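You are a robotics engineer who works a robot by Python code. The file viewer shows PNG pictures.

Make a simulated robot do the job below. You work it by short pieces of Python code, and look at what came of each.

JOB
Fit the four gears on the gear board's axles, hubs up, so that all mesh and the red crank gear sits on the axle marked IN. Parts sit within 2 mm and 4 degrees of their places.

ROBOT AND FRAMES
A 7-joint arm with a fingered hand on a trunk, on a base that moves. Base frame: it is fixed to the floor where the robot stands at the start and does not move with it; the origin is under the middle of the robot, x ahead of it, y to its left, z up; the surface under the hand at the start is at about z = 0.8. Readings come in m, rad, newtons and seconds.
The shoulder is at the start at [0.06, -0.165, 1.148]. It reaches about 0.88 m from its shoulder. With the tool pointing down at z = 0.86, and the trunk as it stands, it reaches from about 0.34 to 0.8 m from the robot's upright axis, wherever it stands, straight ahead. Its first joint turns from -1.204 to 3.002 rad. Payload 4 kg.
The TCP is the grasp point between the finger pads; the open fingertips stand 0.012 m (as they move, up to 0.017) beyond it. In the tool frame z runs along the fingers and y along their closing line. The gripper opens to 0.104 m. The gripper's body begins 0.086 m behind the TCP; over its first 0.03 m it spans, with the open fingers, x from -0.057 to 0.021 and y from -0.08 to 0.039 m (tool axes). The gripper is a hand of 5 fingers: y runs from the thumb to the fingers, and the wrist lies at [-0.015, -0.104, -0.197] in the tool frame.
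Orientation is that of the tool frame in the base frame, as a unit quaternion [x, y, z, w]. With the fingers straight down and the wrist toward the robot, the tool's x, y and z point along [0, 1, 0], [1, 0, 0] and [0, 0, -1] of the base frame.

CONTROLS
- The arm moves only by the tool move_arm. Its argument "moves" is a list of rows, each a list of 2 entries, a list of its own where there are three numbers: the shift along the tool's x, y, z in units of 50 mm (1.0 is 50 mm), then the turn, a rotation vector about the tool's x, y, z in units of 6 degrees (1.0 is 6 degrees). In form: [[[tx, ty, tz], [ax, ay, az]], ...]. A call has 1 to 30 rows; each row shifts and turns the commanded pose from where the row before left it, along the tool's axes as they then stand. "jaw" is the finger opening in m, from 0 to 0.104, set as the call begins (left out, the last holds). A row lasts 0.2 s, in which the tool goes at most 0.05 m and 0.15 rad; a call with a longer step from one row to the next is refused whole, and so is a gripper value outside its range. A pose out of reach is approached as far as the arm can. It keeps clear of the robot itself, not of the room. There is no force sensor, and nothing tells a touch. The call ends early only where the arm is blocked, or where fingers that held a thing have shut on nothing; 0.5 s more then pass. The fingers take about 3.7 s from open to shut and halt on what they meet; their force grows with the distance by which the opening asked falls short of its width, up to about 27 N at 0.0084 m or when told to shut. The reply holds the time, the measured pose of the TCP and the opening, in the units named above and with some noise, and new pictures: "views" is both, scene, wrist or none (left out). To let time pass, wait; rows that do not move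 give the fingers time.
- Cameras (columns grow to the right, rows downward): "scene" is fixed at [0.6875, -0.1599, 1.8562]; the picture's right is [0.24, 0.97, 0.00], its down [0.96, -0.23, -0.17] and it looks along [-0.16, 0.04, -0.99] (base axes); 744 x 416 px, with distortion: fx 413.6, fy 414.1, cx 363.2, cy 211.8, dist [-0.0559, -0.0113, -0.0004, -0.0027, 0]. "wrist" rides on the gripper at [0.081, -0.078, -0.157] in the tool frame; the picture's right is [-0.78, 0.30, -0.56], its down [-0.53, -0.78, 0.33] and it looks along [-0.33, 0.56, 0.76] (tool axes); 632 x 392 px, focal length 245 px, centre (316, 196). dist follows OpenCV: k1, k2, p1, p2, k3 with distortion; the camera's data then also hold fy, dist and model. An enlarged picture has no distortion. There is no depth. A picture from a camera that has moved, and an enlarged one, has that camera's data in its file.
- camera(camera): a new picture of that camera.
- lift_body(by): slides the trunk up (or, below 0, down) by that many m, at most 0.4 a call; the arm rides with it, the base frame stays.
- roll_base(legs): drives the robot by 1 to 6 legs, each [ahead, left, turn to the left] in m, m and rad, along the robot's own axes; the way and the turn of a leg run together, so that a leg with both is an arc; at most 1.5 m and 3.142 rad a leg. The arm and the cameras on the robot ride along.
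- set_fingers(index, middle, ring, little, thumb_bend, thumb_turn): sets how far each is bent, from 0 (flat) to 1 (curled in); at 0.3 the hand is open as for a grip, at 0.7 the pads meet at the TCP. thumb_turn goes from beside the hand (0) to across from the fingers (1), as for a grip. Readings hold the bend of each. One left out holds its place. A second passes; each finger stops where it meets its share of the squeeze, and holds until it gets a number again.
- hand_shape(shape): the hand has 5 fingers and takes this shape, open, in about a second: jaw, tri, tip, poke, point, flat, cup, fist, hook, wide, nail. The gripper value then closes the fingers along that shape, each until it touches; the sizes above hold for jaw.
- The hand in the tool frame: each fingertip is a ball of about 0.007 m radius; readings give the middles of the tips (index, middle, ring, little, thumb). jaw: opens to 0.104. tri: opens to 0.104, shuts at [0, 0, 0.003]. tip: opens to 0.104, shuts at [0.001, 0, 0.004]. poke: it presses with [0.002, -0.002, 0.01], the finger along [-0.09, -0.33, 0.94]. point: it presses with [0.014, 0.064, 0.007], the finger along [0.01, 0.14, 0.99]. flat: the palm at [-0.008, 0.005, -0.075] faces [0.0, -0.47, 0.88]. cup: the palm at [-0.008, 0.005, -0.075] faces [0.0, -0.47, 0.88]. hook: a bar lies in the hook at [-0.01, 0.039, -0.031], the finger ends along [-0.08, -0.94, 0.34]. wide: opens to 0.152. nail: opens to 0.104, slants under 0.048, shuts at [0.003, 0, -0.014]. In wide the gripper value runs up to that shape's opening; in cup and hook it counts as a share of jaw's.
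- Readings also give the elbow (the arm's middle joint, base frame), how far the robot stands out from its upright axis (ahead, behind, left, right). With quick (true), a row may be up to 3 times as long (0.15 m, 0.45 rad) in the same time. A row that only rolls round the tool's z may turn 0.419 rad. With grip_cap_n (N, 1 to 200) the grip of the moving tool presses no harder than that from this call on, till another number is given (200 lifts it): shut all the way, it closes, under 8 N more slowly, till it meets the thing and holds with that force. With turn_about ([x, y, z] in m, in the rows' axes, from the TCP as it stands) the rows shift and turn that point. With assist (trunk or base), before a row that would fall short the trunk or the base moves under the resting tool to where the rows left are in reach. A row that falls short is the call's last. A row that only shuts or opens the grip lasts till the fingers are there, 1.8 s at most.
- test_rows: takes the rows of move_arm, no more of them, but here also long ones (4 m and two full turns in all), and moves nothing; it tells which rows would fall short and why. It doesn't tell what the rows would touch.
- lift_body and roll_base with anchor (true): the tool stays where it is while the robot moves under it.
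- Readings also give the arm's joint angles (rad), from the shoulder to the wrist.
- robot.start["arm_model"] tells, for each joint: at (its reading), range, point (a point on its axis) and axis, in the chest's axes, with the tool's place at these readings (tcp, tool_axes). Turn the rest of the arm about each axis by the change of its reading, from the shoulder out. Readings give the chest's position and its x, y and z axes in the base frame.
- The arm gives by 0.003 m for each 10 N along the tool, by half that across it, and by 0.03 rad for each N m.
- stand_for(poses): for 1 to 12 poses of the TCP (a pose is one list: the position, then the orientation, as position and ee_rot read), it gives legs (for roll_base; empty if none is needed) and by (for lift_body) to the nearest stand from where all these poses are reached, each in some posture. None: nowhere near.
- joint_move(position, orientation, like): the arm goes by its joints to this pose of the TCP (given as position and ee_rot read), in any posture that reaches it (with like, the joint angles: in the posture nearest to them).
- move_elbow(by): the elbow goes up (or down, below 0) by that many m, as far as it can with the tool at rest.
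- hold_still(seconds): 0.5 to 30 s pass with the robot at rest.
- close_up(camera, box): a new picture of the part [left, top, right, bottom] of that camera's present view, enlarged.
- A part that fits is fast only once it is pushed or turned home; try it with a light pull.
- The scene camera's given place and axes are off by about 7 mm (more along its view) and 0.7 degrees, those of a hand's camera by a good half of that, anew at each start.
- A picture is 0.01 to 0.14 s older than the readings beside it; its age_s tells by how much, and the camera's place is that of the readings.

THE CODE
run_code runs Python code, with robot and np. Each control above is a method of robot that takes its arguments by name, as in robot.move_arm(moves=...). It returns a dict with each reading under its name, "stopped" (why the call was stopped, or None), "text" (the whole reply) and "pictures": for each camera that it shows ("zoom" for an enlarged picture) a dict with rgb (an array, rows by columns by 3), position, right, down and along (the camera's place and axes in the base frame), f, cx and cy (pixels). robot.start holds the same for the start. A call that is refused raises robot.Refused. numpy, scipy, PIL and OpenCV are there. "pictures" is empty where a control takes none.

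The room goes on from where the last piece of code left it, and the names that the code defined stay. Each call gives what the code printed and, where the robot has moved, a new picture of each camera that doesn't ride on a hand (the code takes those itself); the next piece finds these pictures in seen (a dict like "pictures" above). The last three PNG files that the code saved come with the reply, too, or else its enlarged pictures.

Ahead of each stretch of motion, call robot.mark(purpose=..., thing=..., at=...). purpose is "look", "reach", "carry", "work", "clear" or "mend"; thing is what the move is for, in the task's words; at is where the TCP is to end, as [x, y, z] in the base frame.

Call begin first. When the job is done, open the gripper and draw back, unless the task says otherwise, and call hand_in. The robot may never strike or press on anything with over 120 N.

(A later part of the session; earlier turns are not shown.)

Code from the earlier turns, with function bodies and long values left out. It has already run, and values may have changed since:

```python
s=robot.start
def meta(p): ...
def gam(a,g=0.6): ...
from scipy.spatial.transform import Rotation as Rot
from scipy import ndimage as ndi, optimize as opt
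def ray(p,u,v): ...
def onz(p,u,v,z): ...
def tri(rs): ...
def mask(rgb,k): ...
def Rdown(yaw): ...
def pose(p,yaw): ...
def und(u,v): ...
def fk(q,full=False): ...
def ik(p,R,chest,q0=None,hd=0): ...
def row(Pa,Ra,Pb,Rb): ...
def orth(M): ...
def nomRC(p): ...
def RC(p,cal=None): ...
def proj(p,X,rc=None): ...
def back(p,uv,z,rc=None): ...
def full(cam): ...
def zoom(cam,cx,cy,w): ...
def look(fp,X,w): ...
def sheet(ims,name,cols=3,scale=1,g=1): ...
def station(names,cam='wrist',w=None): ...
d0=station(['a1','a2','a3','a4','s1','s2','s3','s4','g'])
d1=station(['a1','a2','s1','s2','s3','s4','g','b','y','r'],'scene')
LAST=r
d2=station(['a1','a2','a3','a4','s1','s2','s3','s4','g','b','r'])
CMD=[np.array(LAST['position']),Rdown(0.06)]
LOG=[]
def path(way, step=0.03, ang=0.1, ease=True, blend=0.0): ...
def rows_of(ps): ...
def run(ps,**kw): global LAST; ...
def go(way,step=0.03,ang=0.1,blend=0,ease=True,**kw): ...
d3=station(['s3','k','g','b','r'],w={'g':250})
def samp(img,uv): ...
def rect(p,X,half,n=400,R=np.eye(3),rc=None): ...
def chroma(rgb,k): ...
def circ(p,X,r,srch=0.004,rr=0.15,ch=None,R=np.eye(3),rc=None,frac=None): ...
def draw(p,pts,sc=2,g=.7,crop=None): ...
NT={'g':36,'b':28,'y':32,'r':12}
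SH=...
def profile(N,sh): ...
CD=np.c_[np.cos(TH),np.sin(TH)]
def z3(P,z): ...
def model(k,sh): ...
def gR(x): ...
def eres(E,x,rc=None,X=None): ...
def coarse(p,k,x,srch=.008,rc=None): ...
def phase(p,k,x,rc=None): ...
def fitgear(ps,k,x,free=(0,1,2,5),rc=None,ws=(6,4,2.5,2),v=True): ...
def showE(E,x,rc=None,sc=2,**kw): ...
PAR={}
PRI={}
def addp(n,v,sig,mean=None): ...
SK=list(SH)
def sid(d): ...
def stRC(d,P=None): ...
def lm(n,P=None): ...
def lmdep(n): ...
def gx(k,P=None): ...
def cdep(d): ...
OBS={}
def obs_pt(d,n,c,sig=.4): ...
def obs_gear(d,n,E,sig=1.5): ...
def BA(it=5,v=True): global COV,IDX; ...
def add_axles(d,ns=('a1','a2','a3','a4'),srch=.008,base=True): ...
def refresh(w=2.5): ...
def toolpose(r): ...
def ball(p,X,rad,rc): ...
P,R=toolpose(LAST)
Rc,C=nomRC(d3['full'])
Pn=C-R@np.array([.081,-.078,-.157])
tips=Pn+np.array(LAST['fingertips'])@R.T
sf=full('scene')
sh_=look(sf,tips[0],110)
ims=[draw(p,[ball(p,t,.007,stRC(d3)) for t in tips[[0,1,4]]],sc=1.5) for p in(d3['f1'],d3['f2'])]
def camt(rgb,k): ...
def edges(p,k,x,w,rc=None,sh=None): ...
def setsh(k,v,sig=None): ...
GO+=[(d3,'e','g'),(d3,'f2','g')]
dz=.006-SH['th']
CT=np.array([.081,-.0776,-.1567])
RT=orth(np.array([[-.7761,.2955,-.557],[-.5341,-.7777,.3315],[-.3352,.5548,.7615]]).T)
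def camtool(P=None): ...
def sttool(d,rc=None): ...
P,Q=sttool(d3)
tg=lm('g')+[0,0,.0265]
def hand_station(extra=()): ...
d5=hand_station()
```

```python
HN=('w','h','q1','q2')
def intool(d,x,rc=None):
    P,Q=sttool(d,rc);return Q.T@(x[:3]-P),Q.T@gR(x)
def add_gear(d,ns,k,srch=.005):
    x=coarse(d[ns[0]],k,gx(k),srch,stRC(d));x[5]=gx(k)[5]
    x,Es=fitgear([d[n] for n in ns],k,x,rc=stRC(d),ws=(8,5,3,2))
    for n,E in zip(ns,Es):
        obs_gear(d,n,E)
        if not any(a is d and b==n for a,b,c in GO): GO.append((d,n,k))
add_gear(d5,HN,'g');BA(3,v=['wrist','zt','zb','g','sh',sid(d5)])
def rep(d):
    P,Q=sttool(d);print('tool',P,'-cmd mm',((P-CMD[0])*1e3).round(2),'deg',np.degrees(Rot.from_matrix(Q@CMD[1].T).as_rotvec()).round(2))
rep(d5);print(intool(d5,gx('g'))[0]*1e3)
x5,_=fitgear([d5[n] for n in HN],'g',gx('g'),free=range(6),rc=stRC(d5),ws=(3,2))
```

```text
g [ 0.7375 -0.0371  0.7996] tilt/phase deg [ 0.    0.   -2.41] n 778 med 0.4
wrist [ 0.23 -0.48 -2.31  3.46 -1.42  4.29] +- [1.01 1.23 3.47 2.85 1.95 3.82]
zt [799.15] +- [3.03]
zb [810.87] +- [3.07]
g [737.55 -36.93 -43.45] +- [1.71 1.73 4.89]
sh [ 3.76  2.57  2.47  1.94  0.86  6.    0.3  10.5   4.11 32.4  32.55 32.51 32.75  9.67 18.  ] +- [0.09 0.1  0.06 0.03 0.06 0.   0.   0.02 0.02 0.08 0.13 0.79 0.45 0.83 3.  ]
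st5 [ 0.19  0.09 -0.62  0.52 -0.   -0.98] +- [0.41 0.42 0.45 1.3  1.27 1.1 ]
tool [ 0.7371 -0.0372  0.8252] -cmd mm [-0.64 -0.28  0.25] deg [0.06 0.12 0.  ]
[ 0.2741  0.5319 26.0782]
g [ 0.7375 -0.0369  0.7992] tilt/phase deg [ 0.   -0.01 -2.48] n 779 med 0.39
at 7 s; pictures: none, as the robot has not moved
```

```python
r=run([tuple(CMD)],jaw=0.0,grip_cap_n=15)
d6=hand_station()
def held(d,k,x0,rc=None,ws=(10,7,5,3,2),srch=.004):
    rc=rc or stRC(d);x=coarse(d['w'],k,x0,srch,rc) if srch else np.array(x0);x[5]=x0[5]
    x,_=fitgear([d['w']],k,x,free=range(6),rc=rc,ws=ws[1:],v=False)
    x,Es=fitgear([d[n] for n in HN if n in d],k,x,free=range(6),rc=rc,ws=ws[-3:])
    t,R=intool(d,x,rc);print('  in tool mm',(t*1e3).round(2),'axis deg',np.degrees(R[:2,2]).round(2))
    d['x']=x;d['Es']=Es;d['t']=t;d['R']=R;d['rc']=rc
    return x
x=held(d6,'g',gx('g'));rep(d6)
sheet([showE(E,x,stRC(d6),1.4) for E in d6['Es'][:2]],'a.png',2)
```

```text
t 9.2 stopped None pos [0.7361, -0.0362, 0.8241] err mm [-1.6  0.7 -0.9] deg [0.08 0.08 0.  ] open 0.0135 q [1.033, 0.407, -1.145, 1.491, 0.534, -1.321, 0.974] chest [0.0921, -0.0162, 1.1482]
   tips [[0.0095, 0.0161, 0.0036], [-0.0084, 0.0131, 0.0037], [-0.0251, -0.0067, -0.0595], [-0.0361, -0.0076, -0.066], [-0.0001, -0.0119, 0.0036]] [0.63, 0.66, 0.98, 0.99, 0.66, 1.0]
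g [ 0.7348 -0.0371  0.8012] tilt/phase deg [1.74 2.2  0.33] n 270 med 1.05
  in tool mm [-0.4  -2.45 24.84] axis deg [-1.61  2.14]
tool [ 0.7373 -0.0367  0.826 ] -cmd mm [-0.45  0.21  1.06] deg [0.13 0.05 0.08]
at 9 s; pictures: scene, a.png
```

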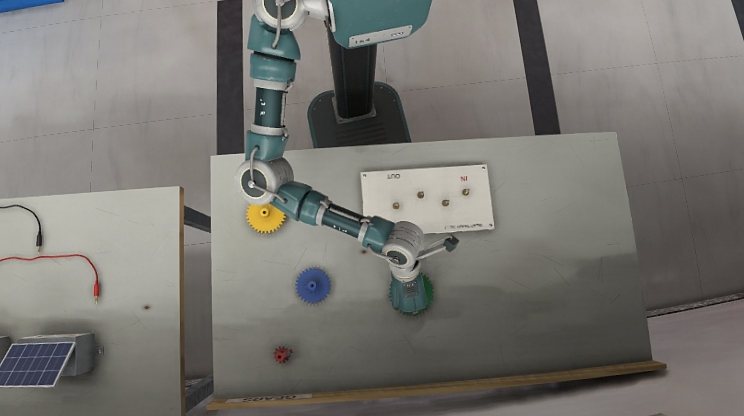

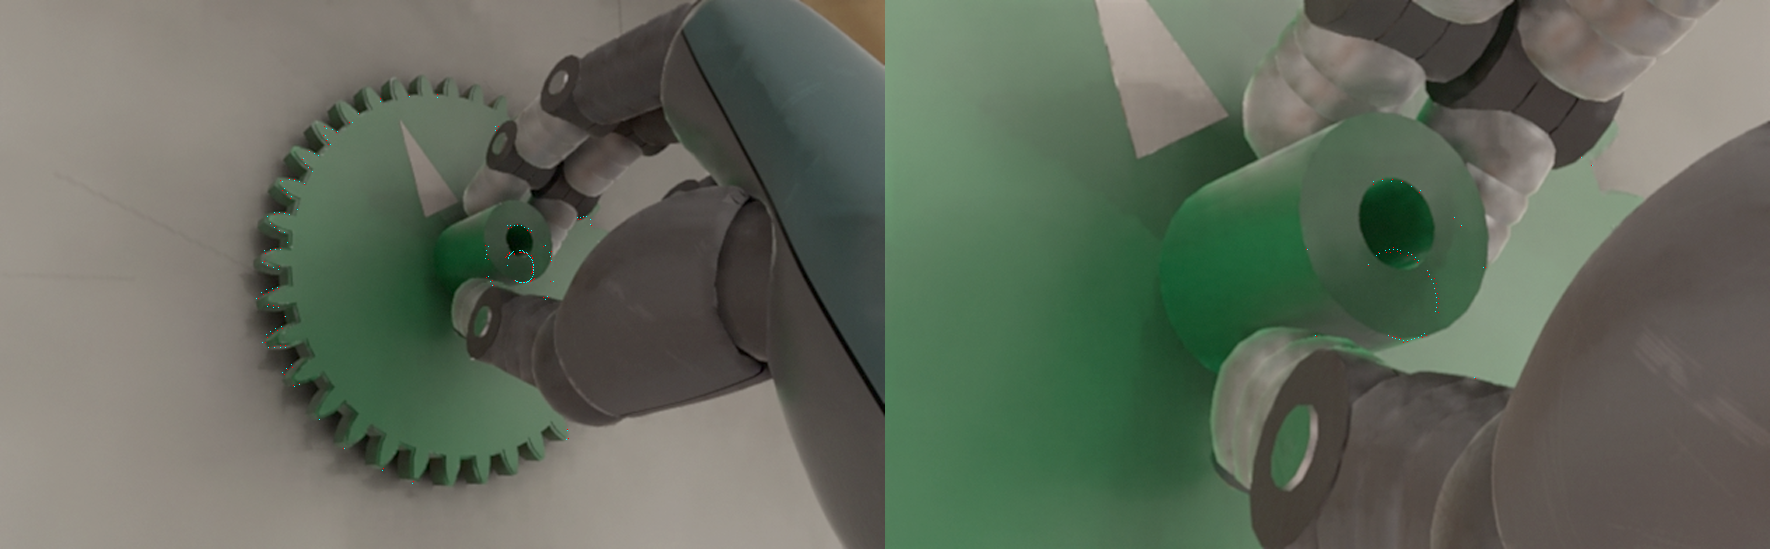

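```python
def hubfind(p,x,k,srch,rc):
    R=gR(x);X=x[:3]+R[:,2]*SH['H'+k];img=ndi.gaussian_filter(np.sqrt(p['rgb'].astype(float)),(.8,.8,0))
    st=.0003;g=np.arange(-srch,srch,st);C=X+np.stack(np.broadcast_arrays(g[:,None],g[None,:],0.),-1).reshape(-1,3)@R.T
    D=z3(CD[::2],0)@R.T;sc=0
    for q,w in((SH['ri'],1),(SH['rh'],.7)):
        a=samp(img,proj(p,C[:,None]+D*(q-.0005),rc))-samp(img,proj(p,C[:,None]+D*(q+.0005),rc));sc=sc+w*np.sqrt(np.linalg.norm(a,axis=-1)).mean(1)
    return C[sc.argmax()]
def held(d,k,x0,rc=None,srch=.008,multi=True):
    rc=rc or stRC(d);x0=np.array(x0,float);T=hubfind(d['w'],x0,k,srch,rc);H=SH['H'+k];X=model(k,SH)[0]
    best=None
    for a,b in ([(0,0),(.05,0),(-.05,0),(0,.05),(0,-.05)] if multi else [(0,0)]):
        for ph in ((0,-.25,.25,.5) if multi else (0,)):
            x=x0.copy();x[3]+=a;x[4]+=b;x[5]+=ph*2*np.pi/NT[k];x[:3]=T-gR(x)[:,2]*H
            try: x,Es=fitgear([d['w']],k,x,free=range(6),rc=rc,ws=(7,5,3,2),v=False)
            except Exception as e: continue
            sc=(abs(eres(Es[0],x,rc,X))<.8).sum()
            if best is None or sc>best[0]*1.05: best=(sc,x)
    x=best[1];pt=2*np.pi/NT[k];x[5]=x0[5]+(x[5]-x0[5]+pt/2)%pt-pt/2
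    x,Es=fitgear([d[n] for n in HN if n in d],k,x,free=range(6),rc=rc,ws=(4,3,2))
    t,R=intool(d,x,rc);print('  in tool mm',(t*1e3).round(2),'axis deg',np.degrees(R[:2,2]).round(2),'spin',np.degrees(np.arctan2(R[0,0],R[1,0])).round(2))
    d['x']=x;d['Es']=Es;d['t']=t;d['R']=R;d['rc']=rc
    return x
x=held(d6,'g',gx('g'))
sheet([showE(E,x,stRC(d6),1.4) for E in d6['Es']],'a.png',2)
```

```text
g [ 0.7421 -0.0355  0.8008] tilt/phase deg [ 0.15  0.26 -2.51] n 794 med 0.38
  in tool mm [ 1.12  4.83 25.21] axis deg [-0.02  0.2 ] spin -2.59
at 9 s; pictures: a.png
```

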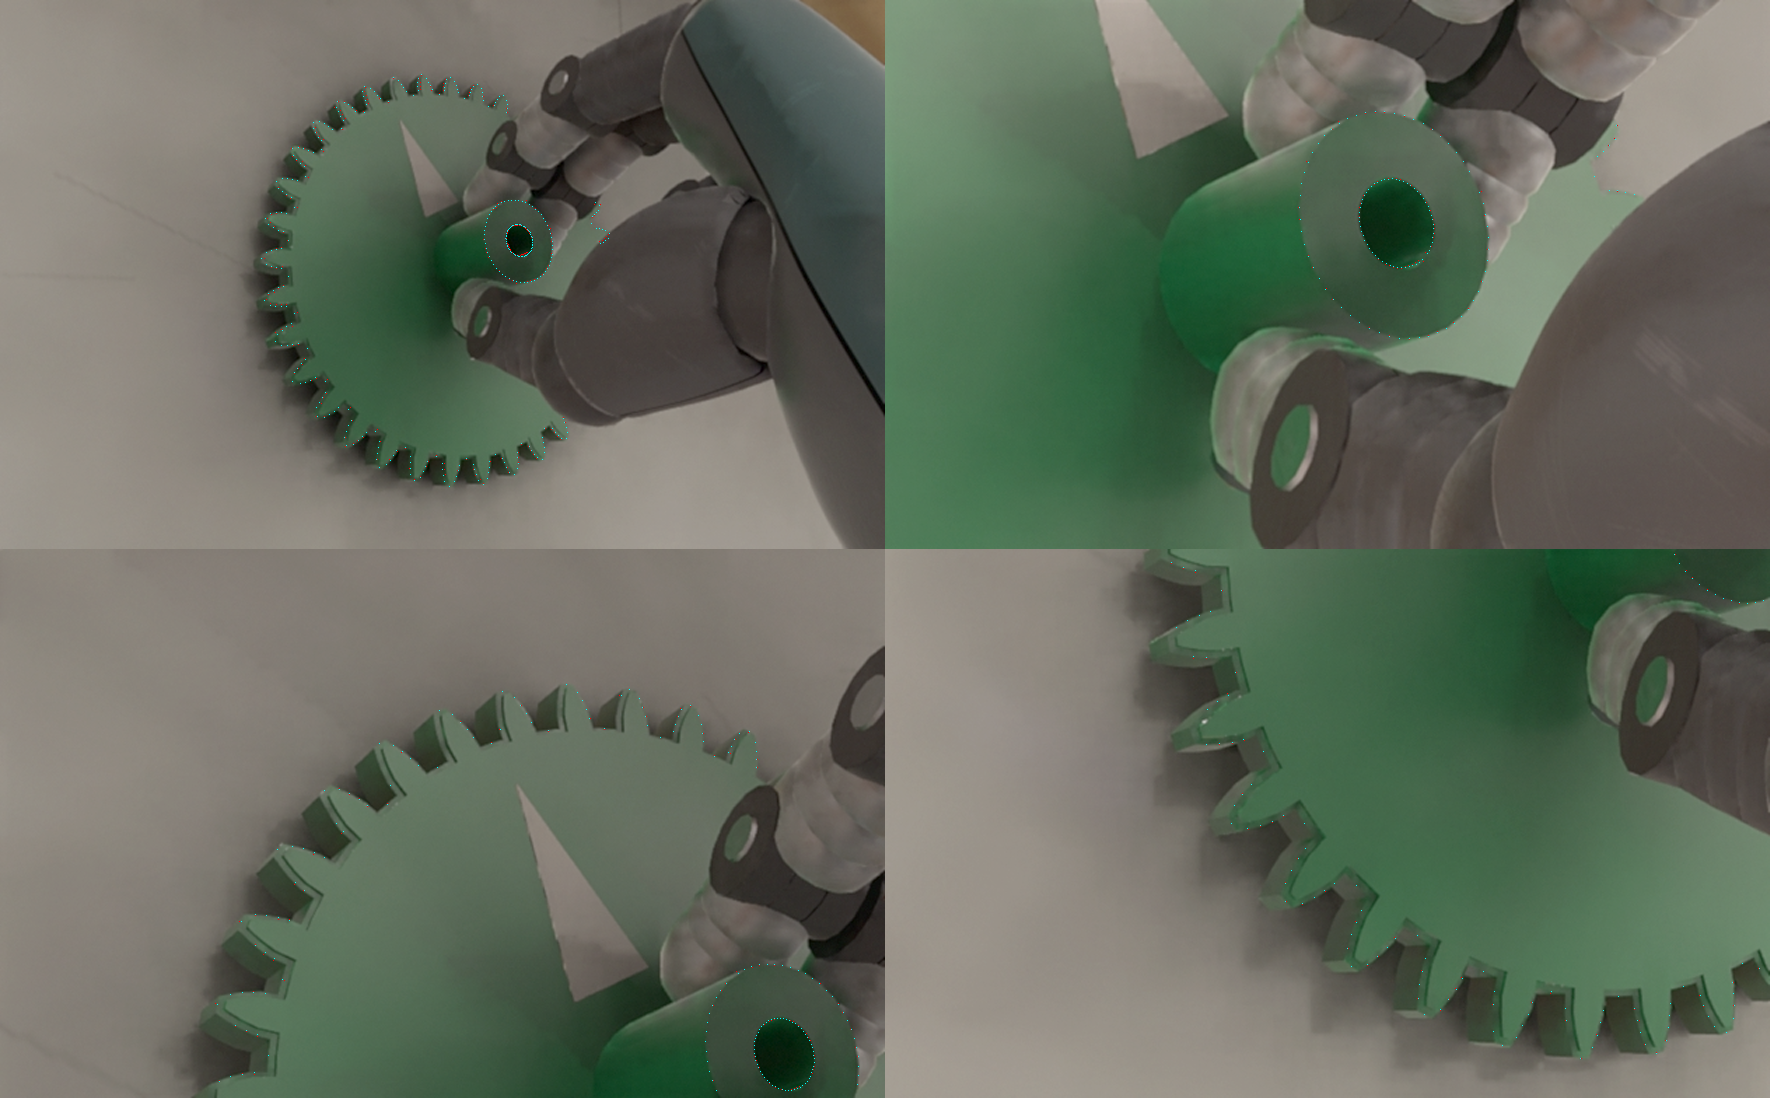

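```python
def tcp_for(X,R,t): return np.array(X)-R@t
R=Rdown(0);hov=tcp_for(lm('t4')+[0,0,.007],R,d6['t'])
robot.mark(purpose='carry',thing='green gear',at=tcp_for(lm('a4'),R,d6['t']).tolist())
ps=path([(CMD[0]+[0,0,.07],R),(np.r_[hov[:2],.898],R),(hov,R)],step=.022,blend=1.3);print(np.array([p for p,_ in ps]))
run(ps)
d7=hand_station(['a1','a2','a3','s2','s3'])
x0=np.r_[CMD[0]+R@d6['t'],d6['x'][3:]]
ims=add_axles(d7,srch=.004);BA(3,v=['wrist','zb','a4','a3',sid(d7)])
x=held(d7,'g',x0);rep(d7);print('gear - axle tip mm',(x[:3]-lm('t4'))*1e3)
sheet([d7['full'],showE(d7['Es'][0],x,stRC(d7),1)]+ims+[d7.get('s3')],'a.png',3)
```

```text
[[ 0.7377 -0.0369  0.8319]
 [ 0.7377 -0.0369  0.8459]
 [ 0.7377 -0.0369  0.8669]
 [ 0.7333 -0.0367  0.8836]
 [ 0.7217 -0.0359  0.893 ]
 [ 0.7029 -0.0348  0.8955]
 [ 0.682  -0.0334  0.8957]
 [ 0.6611 -0.0321  0.896 ]
 [ 0.6401 -0.0308  0.8963]
 [ 0.6192 -0.0295  0.8966]
 [ 0.5983 -0.0282  0.8969]
 [ 0.5773 -0.0269  0.8972]
 [ 0.5564 -0.0256  0.8975]
 [ 0.5367 -0.0243  0.8965]
 [ 0.5218 -0.0234  0.8907]
 [ 0.5177 -0.0231  0.8808]
 [ 0.5177 -0.0231  0.8739]]
t 12.0 stopped stopped in row 12: the held thing left the tool; the commanded pose is now the measured one pos [0.5857, -0.0274, 0.8996] err mm [68.  -4.3 25.7] deg [0.16 0.   0.  ] open 0.0003 q [1.019, 0.534, -1.126, 2.11, 0.571, -1.751, 1.234] chest [0.0912, -0.0162, 1.1476]
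   tips [[0.0089, 0.0072, 0.004], [-0.0094, 0.0048, 0.0043], [-0.0247, -0.0068, -0.0547], [-0.0366, -0.008, -0.0622], [0.0007, -0.0049, 0.0031]] [0.69, 0.7, 0.95, 0.96, 0.7, 1.0]
t: 12.0
position: [0.5857, -0.0274, 0.8996]
ee_rot: [0.707, 0.707, 0.001, -0.001]
opening: 0.0003
shape: tri
bend: [0.69, 0.7, 0.95, 0.96, 0.7, 1.0]
fingertips: [[0.0089, 0.0072, 0.004], [-0.0094, 0.0048, 0.0043], [-0.0247, -0.0068, -0.0547], [-0.0366, -0.008, -0.0622], [0.0007, -0.0049, 0.0031]]
joint angles: [1.019, 0.534, -1.126, 2.11, 0.571, -1.751, 1.234]
elbow: [0.4106, -0.3376, 0.9964]
joints allow a turn about the tool's z of: [1.745, -4.189]
trunk travel left (down, up): [-0.642, 0.268]
robot x, y, heading: [0.0882, -0.0137, 0.002]
stands out: [0.543, 0.24, 0.24, 0.398]
chest position: [0.0912, -0.0162, 1.1476]
chest axes: [[1.0, -0.0002, -0.0023], [0.0002, 1.0, 0.0019], [0.0023, -0.0019, 1.0]]
stopped in row 12: the held thing left the tool; the commanded pose is now the measured one
a2 [0.04 0.45 0.  ] 0.83 [-0.03  0.43  0.  ] 1.0
a3 [-0.15  0.29  0.  ] 1.0 [-0.13  0.36  0.  ] 1.0
wrist [ 0.23 -0.61 -2.27  2.75 -1.27  5.21] +- [1.   1.2  3.47 2.38 1.68 3.22]
zb [811.12] +- [3.04]
a4 [522.53 -21.71] +- [1.69 1.82]
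a3 [509.34  46.44] +- [1.73 1.83]
st7 [ 0.15 -0.2  -0.27  0.16  0.17  0.56] +- [0.44 0.52 0.42 1.48 1.44 1.15]
g [ 0.5625 -0.0193  0.8385] tilt/phase deg [23.75 57.06 -3.81] n 270 med 0.7
  in tool mm [  7.69 -23.73  62.48] axis deg [-19.31  46.65] spin 13.08
tool [ 0.5862 -0.0271  0.901 ] -cmd mm [68.47 -3.97 27.15] deg [ 0.11 -0.01 -0.06]
gear - axle tip mm [39.9619  2.4454 -3.2505]
at 12 s; pictures: scene, a.png
```

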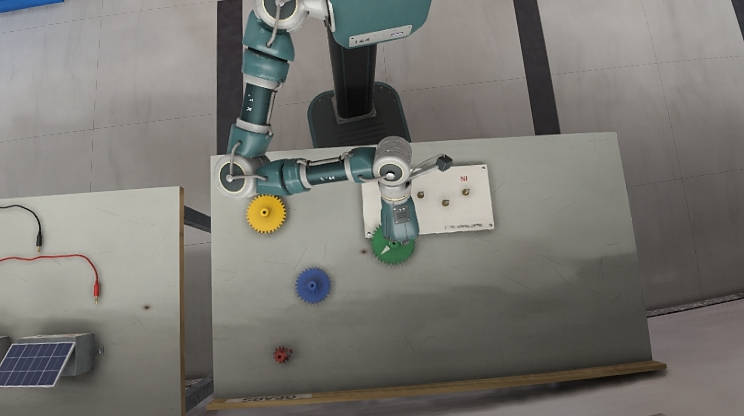

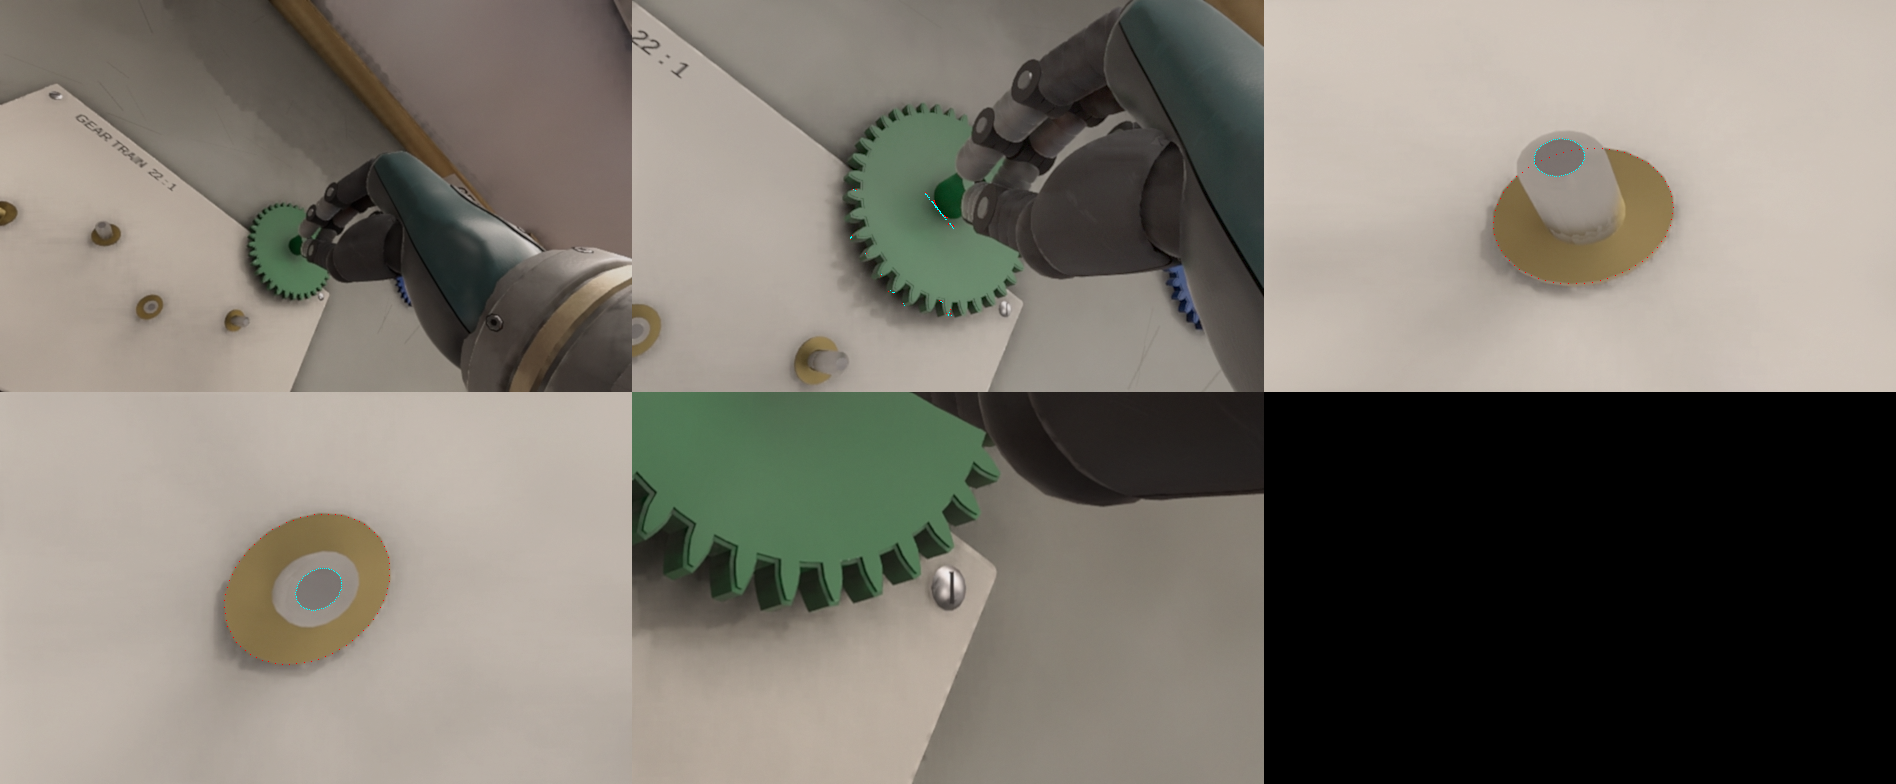

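```python
CMD[0]=sttool(d7)[0]
r6=LOG[-2][2];r5=LOG[-3][2]
ims=[]
for d,r in((d5,r5),(d6,r6)):
    ft=np.array(r['fingertips'])
    ims.append(draw(d['w'],[ball(d['w'],t,.007,camtool()) for t in ft[[0,1,4]]],sc=4,crop=((375,175),450)))
sheet(ims,'a.png',2)
sf=full('scene');zg=zoom('scene',394,243,110)
d8=dict(full=d7['full']);
d7['w']=zoom('wrist',290,250,180);d7['q1']=zoom('wrist',280,230,105);d7['q2']=zoom('wrist',285,275,105);d7.pop('h')
d7['a4']=look(d7['full'],lm('a4')+[0,0,.012],105);d7['a1']=zoom('wrist',10,212,105)
add_axles(d7,['a4'],.003)
sheet([zg,d7['w']],'b.png',2,1.3,.7)
```

```text
a4 [ 0.07 -0.11  0.  ] 0.78 [1.75 0.51 0.  ] 0.39
at 12 s; pictures: a.png, b.png
```

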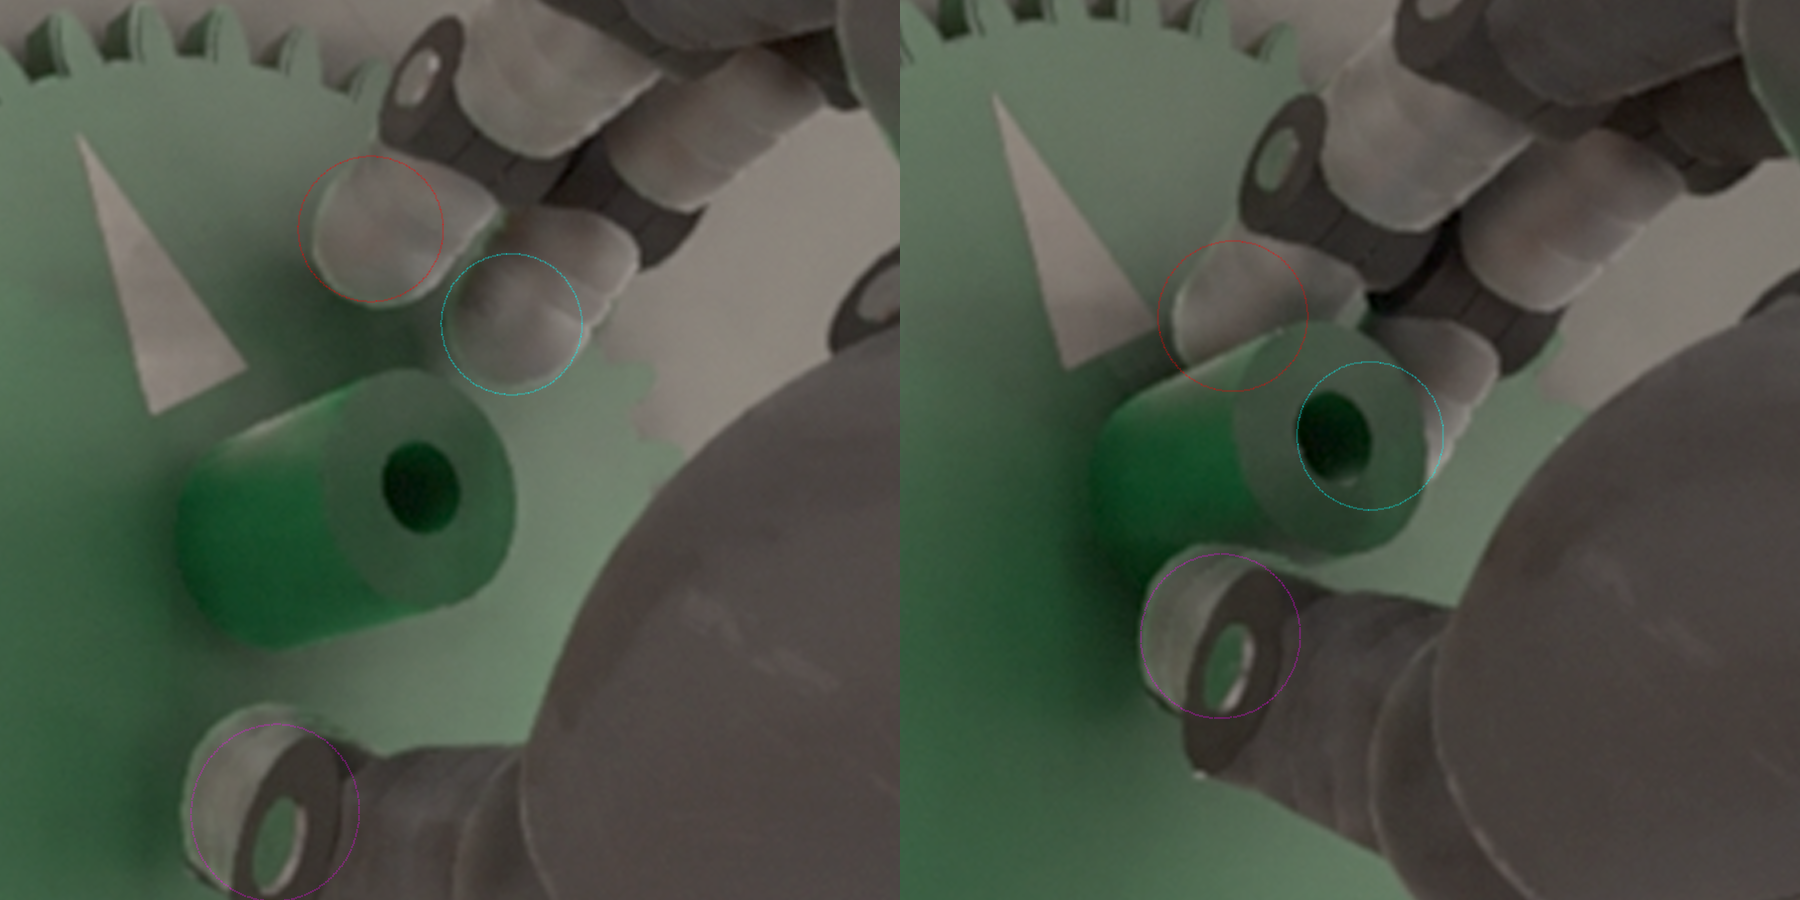

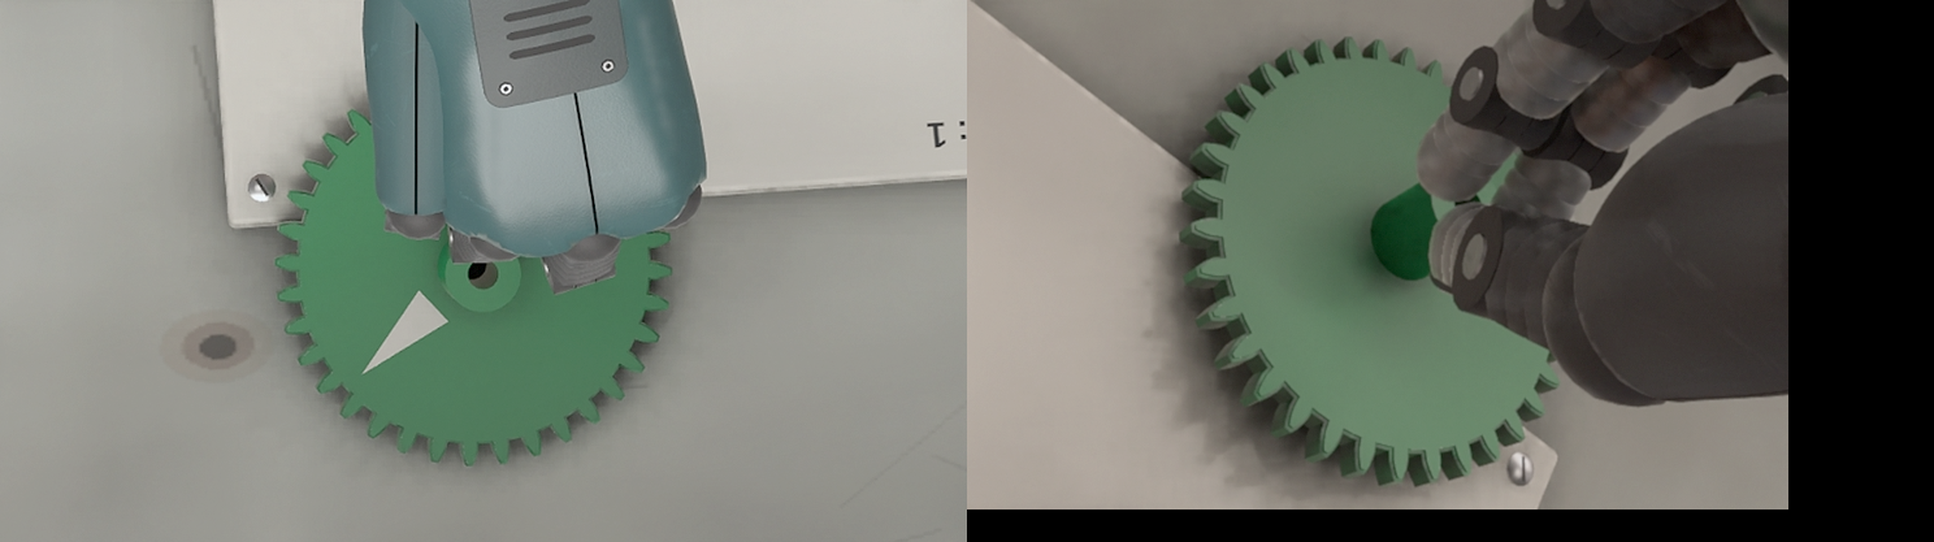

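```python
BA(3,v=False)
T=back(zg,[483/1.3,273/1.3],0.84);print(T)
best=None
for ph in np.radians([0,2.5,5,7.5]):
  for tl in (.14,.18):
    x=np.r_[0,0,0,tl*.16,tl,ph];x[:3]=T-gR(x)[:,2]*SH['Hg']
    x,_=fitgear([zg],'g',x,free=(0,1,3,4,5),ws=(7,5,3),v=False)
    def fitmulti(prs,k,x,ws,free=range(6)):
        x=x.copy();free=list(free);X=model(k,SH)[0]
        for w in ws:
            Es=[edges(p,k,x,w,c) for p,c in prs]
            def f(d):
                y=x.copy();y[free]+=d*1e-3;return np.concatenate([eres(E,y,c,X) for E,(p,c) in zip(Es,prs)])
            o=opt.least_squares(f,np.zeros(len(free)),loss='cauchy',f_scale=w/4);x[free]+=o.x*1e-3
        return x,Es,(abs(o.fun)<.8).sum()
    x,Es,sc=fitmulti([(zg,RC(zg)),(d7['w'],stRC(d7))],'g',x,(8,6,4,3))
    x,Es,sc=fitmulti([(zg,RC(zg))]+[(d7[n],stRC(d7)) for n in('w','q1','q2')],'g',x,(5,3,2))
    print(x[:3],np.degrees(x[3:]),sc)
    if best is None or sc>best[0]: best=(sc,x,Es)
_,xg,Es=best
sheet([showE(Es[0],xg,RC(zg),1.3),showE(Es[1],xg,stRC(d7),1.3)],'a.png',2)
z=look(sf,lm('s1'),110);print('board screw moved',circ(z,lm('s1'),.004,.003,.05)['X']-lm('s1'),circ(zg,lm('s3'),.004,.003,.05)['X']-lm('s3'))
```

```text
[ 0.6159 -0.0517  0.84  ]
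[ 0.6108 -0.0509  0.8085] [ 1.5198  9.5319 -4.2498] 665
[ 0.6108 -0.0509  0.8085] [ 1.5181  9.5319 -4.25  ] 665
[ 0.6109 -0.0509  0.8085] [1.5272 9.537  5.7498] 660
[ 0.6109 -0.0509  0.8085] [1.5256 9.5353 5.7495] 659
[ 0.6109 -0.0509  0.8085] [1.5273 9.5345 5.7501] 660
[ 0.6109 -0.0509  0.8085] [1.5268 9.5353 5.7502] 659
[ 0.6109 -0.0509  0.8085] [1.5282 9.5353 5.7505] 660
[ 0.6109 -0.0509  0.8085] [1.5273 9.5356 5.7503] 660
board screw moved [-0. -0.  0.] [ 0.0001 -0.0001  0.    ]
at 12 s; pictures: a.png
```

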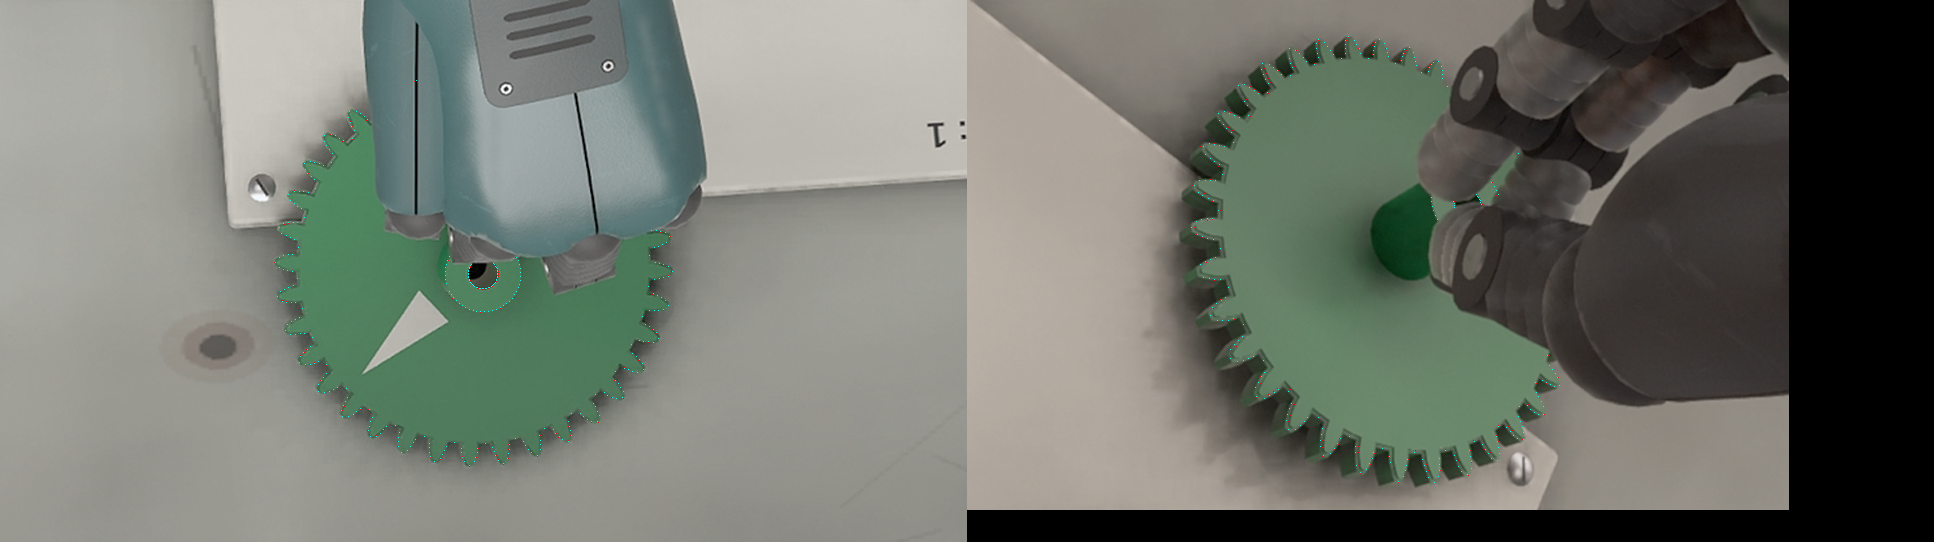

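```python
CMD[0]=sttool(d7)[0]
R=Rot.from_rotvec([xg[3],xg[4],0]).as_matrix()@Rdown(0)
TG=np.array([.0005,.003,.026])
tg=tcp_for(xg[:3],R,TG)
robot.mark(purpose='mend',thing='green gear',at=tg.tolist())
ps=path([(tg-R[:,2]*.032,R),(tg,R)],step=.0095,blend=1.2);print(len(ps),robot.test_rows(moves=rows_of(ps))['text'][:100])
run(ps,jaw=0.038,grip_cap_n=200)
d8=hand_station(['a2','a3','a4']);add_axles(d8,srch=.004);BA(3,v=['wrist','zt',sid(d8)])
x=held(d8,'g',xg,multi=False);rep(d8)
sheet([showE(E,x,stRC(d8),1.4) for E in d8['Es'][:2]],'a.png',2)
```

```text
11 every row is in reach
fingertips at the last pose, as now bent (base frame): [[0.618, -0.044, 0.829]
t 14.5 stopped None pos [0.6112, -0.051, 0.8331] err mm [-1.   1.1 -1.5] deg [0.03 0.12 0.08] open 0.0372 q [0.935, 0.569, -1.098, 1.901, 0.67, -1.578, 1.1] chest [0.0916, -0.0163, 1.1476]
   tips [[0.0086, 0.0256, 0.0041], [-0.0088, 0.0261, 0.0038], [-0.0247, -0.0068, -0.0547], [-0.0366, -0.008, -0.0622], [0.0, -0.027, 0.0029]] [0.55, 0.56, 0.95, 0.96, 0.56, 1.0]
a2 [0.08 0.42 0.  ] 0.4 [ 1.46 -0.78  0.  ] 0.51
a3 [-0.16  0.78  0.  ] 0.81 [-0.05  0.67  0.  ] 1.0
a4 [-0.03  0.94  0.  ] 0.54 [-0.08  0.81  0.  ] 1.0
wrist [ 0.09 -0.78 -2.67  1.9  -0.4   6.23] +- [0.99 1.13 2.89 2.21 1.52 3.04]
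zt [799.45] +- [2.6]
st8 [-0.01 -0.19  0.22 -1.89 -0.53  0.38] +- [0.48 0.4  0.42 1.42 1.46 1.09]
g [ 0.6105 -0.0505  0.8093] tilt/phase deg [ 1.6   9.53 -4.34] n 797 med 0.37
  in tool mm [ 0.18  2.77 25.38] axis deg [ 0.04 -0.08] spin -4.34
tool [ 0.612  -0.0514  0.8348] -cmd mm [-0.17  0.71  0.23] deg [ 0.12  0.08 -0.01]
at 15 s; pictures: scene, a.png
```

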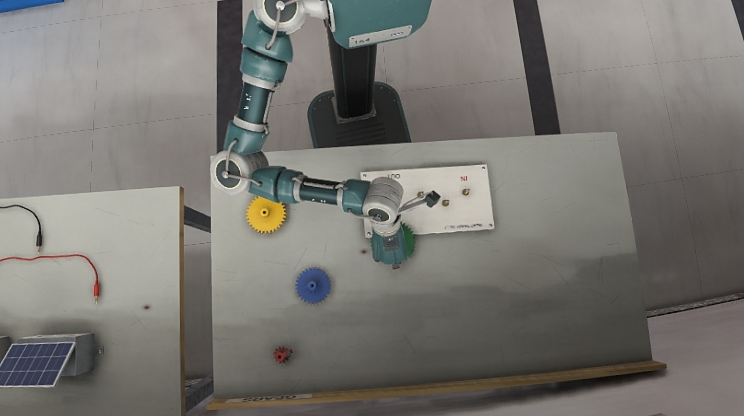

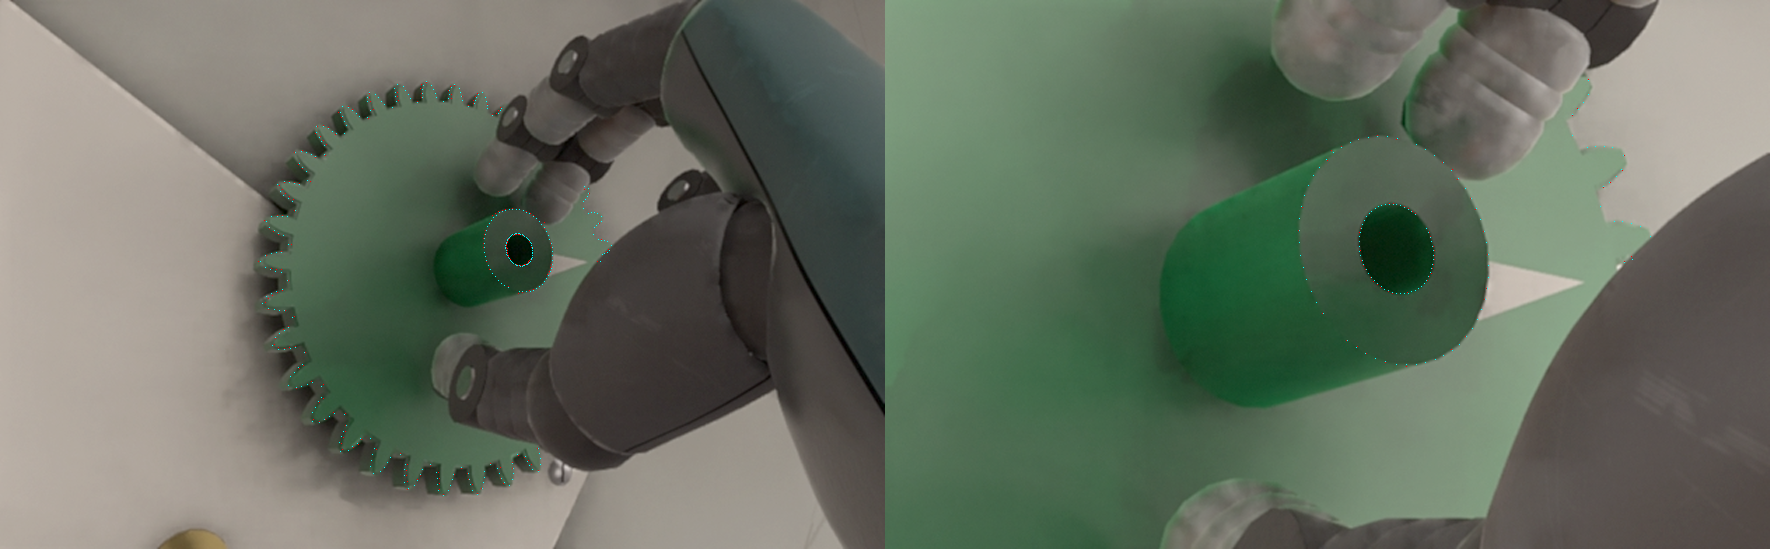

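```python
r=run([tuple(CMD)],jaw=0.014)
d9=hand_station();x=held(d9,'g',d8['x'],rc=stRC(d8),multi=False)
ft=np.array(r['fingertips'])[[0,1,4]];print(np.linalg.norm((ft-d9['t'])[:,:2],axis=1))
sheet([showE(E,x,stRC(d8),1.4) for E in d9['Es'][:2]],'a.png',2)
```

```text
t 16.8 stopped None pos [0.6112, -0.0527, 0.8342] err mm [-1.  -0.6 -0.4] deg [ 0.03 -0.04  0.08] open 0.0154 q [0.935, 0.571, -1.098, 1.897, 0.67, -1.574, 1.098] chest [0.0915, -0.0163, 1.1476]
   tips [[0.0086, 0.0151, 0.0047], [-0.0098, 0.0145, 0.0021], [-0.025, -0.0052, -0.0637], [-0.0365, -0.007, -0.068], [0.0003, -0.0155, 0.0029]] [0.64, 0.65, 1.0, 1.0, 0.64, 1.0]
g [ 0.6103 -0.0511  0.8095] tilt/phase deg [ 1.53  9.48 -2.25] n 788 med 0.36
  in tool mm [-0.42  2.5  25.24] axis deg [ 0.11 -0.13] spin -2.26
[0.0155 0.0152 0.018 ]
at 17 s; pictures: scene, a.png
```

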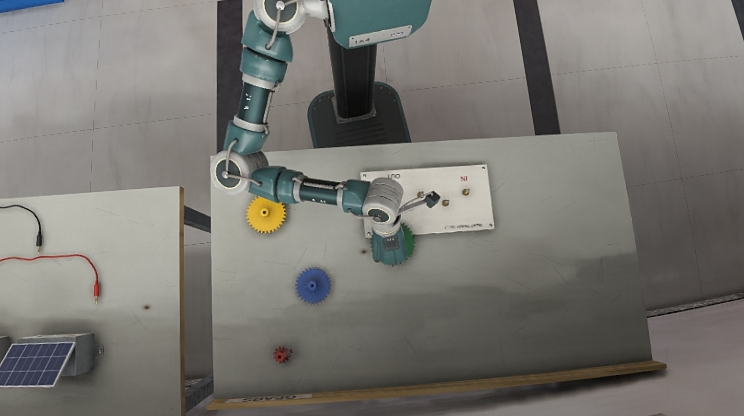

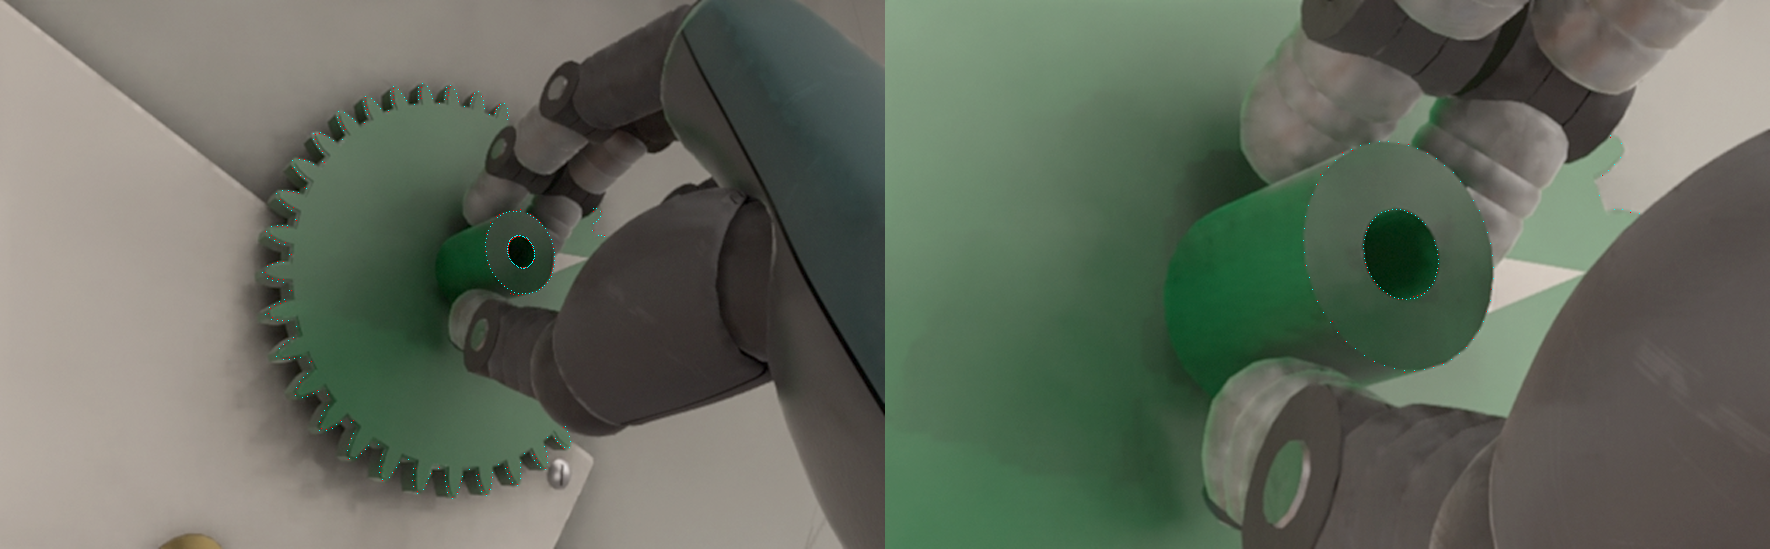

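```python
R=Rdown(0)
robot.mark(purpose='carry',thing='green gear',at=tcp_for(lm('a4'),R,d9['t']).tolist())
go([(CMD[0]+[0,0,.006],CMD[1]),(CMD[0]+[0,0,.017],R)],step=.006,ang=.06,blend=.5)
def pred(d):
    Rg=CMD[1]@d['R'];a=Rg[:,2];rv=np.cross([0,0,1],a);rv*=np.arcsin(np.linalg.norm(rv))/max(np.linalg.norm(rv),1e-9)
    return np.r_[CMD[0]+CMD[1]@d['t'],rv[:2],Rot.from_matrix(Rot.from_rotvec(rv).as_matrix().T@Rg).as_rotvec()[2]]
d10=hand_station();x=held(d10,'g',pred(d9))
sheet([showE(E,x,stRC(d10),1.4) for E in d10['Es'][:2]],'a.png',2)
```

```text
t 18.5 stopped None pos [0.6113, -0.0539, 0.8504] err mm [-0.9 -1.8 -1.2] deg [0.08 0.08 0.  ] open 0.0149 q [0.937, 0.604, -1.145, 2.018, 0.506, -1.573, 1.173] chest [0.0915, -0.0165, 1.148]
   tips [[0.0084, 0.0139, 0.0043], [-0.0098, 0.0145, 0.0021], [-0.0247, -0.0068, -0.0609], [-0.0363, -0.0067, -0.0678], [0.0006, -0.0162, 0.0025]] [0.64, 0.65, 0.99, 1.0, 0.64, 1.0]
g [ 0.6136 -0.0535  0.8239] tilt/phase deg [ 1.83  1.29 -2.79] n 799 med 0.23
  in tool mm [ 0.54  1.15 26.41] axis deg [-1.76  1.27] spin -2.76
at 18 s; pictures: scene, a.png
```

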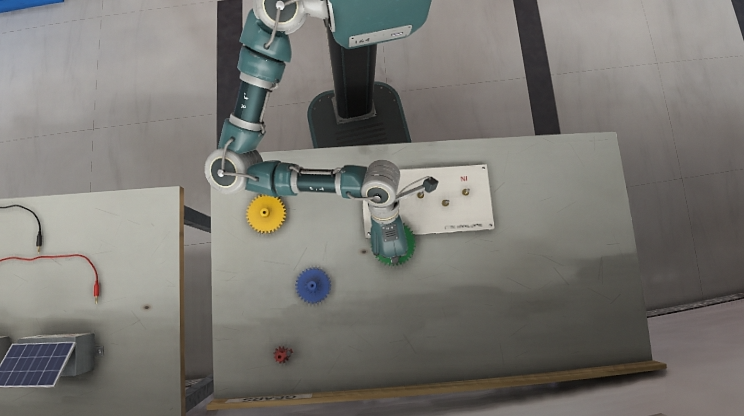

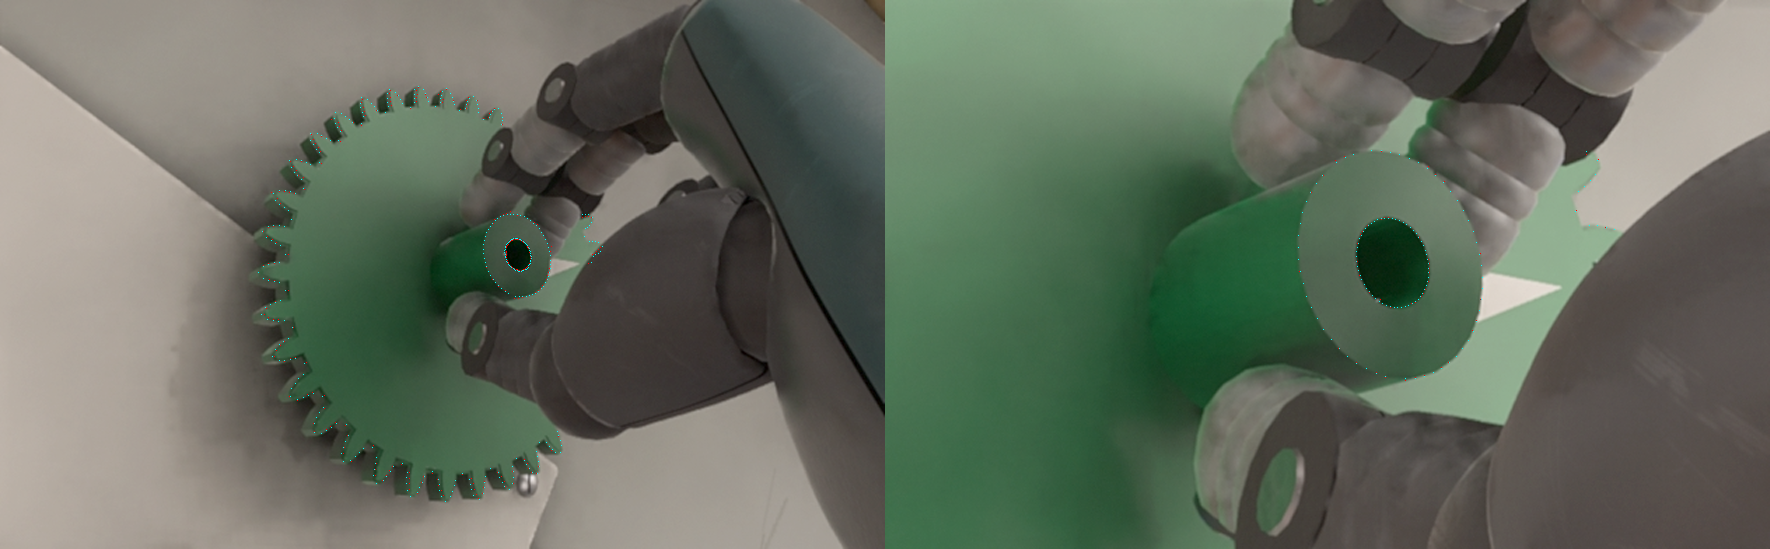

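```python
d11=hand_station();x=held(d11,'g',d10['x'],multi=False)
```

```text
g [ 0.6136 -0.0535  0.8239] tilt/phase deg [ 1.82  1.29 -2.79] n 800 med 0.22
  in tool mm [ 0.54  1.15 26.41] axis deg [-1.75  1.27] spin -2.76
at 18 s; pictures: 211_zoom.png, 212_zoom.png, 213_zoom.png
```

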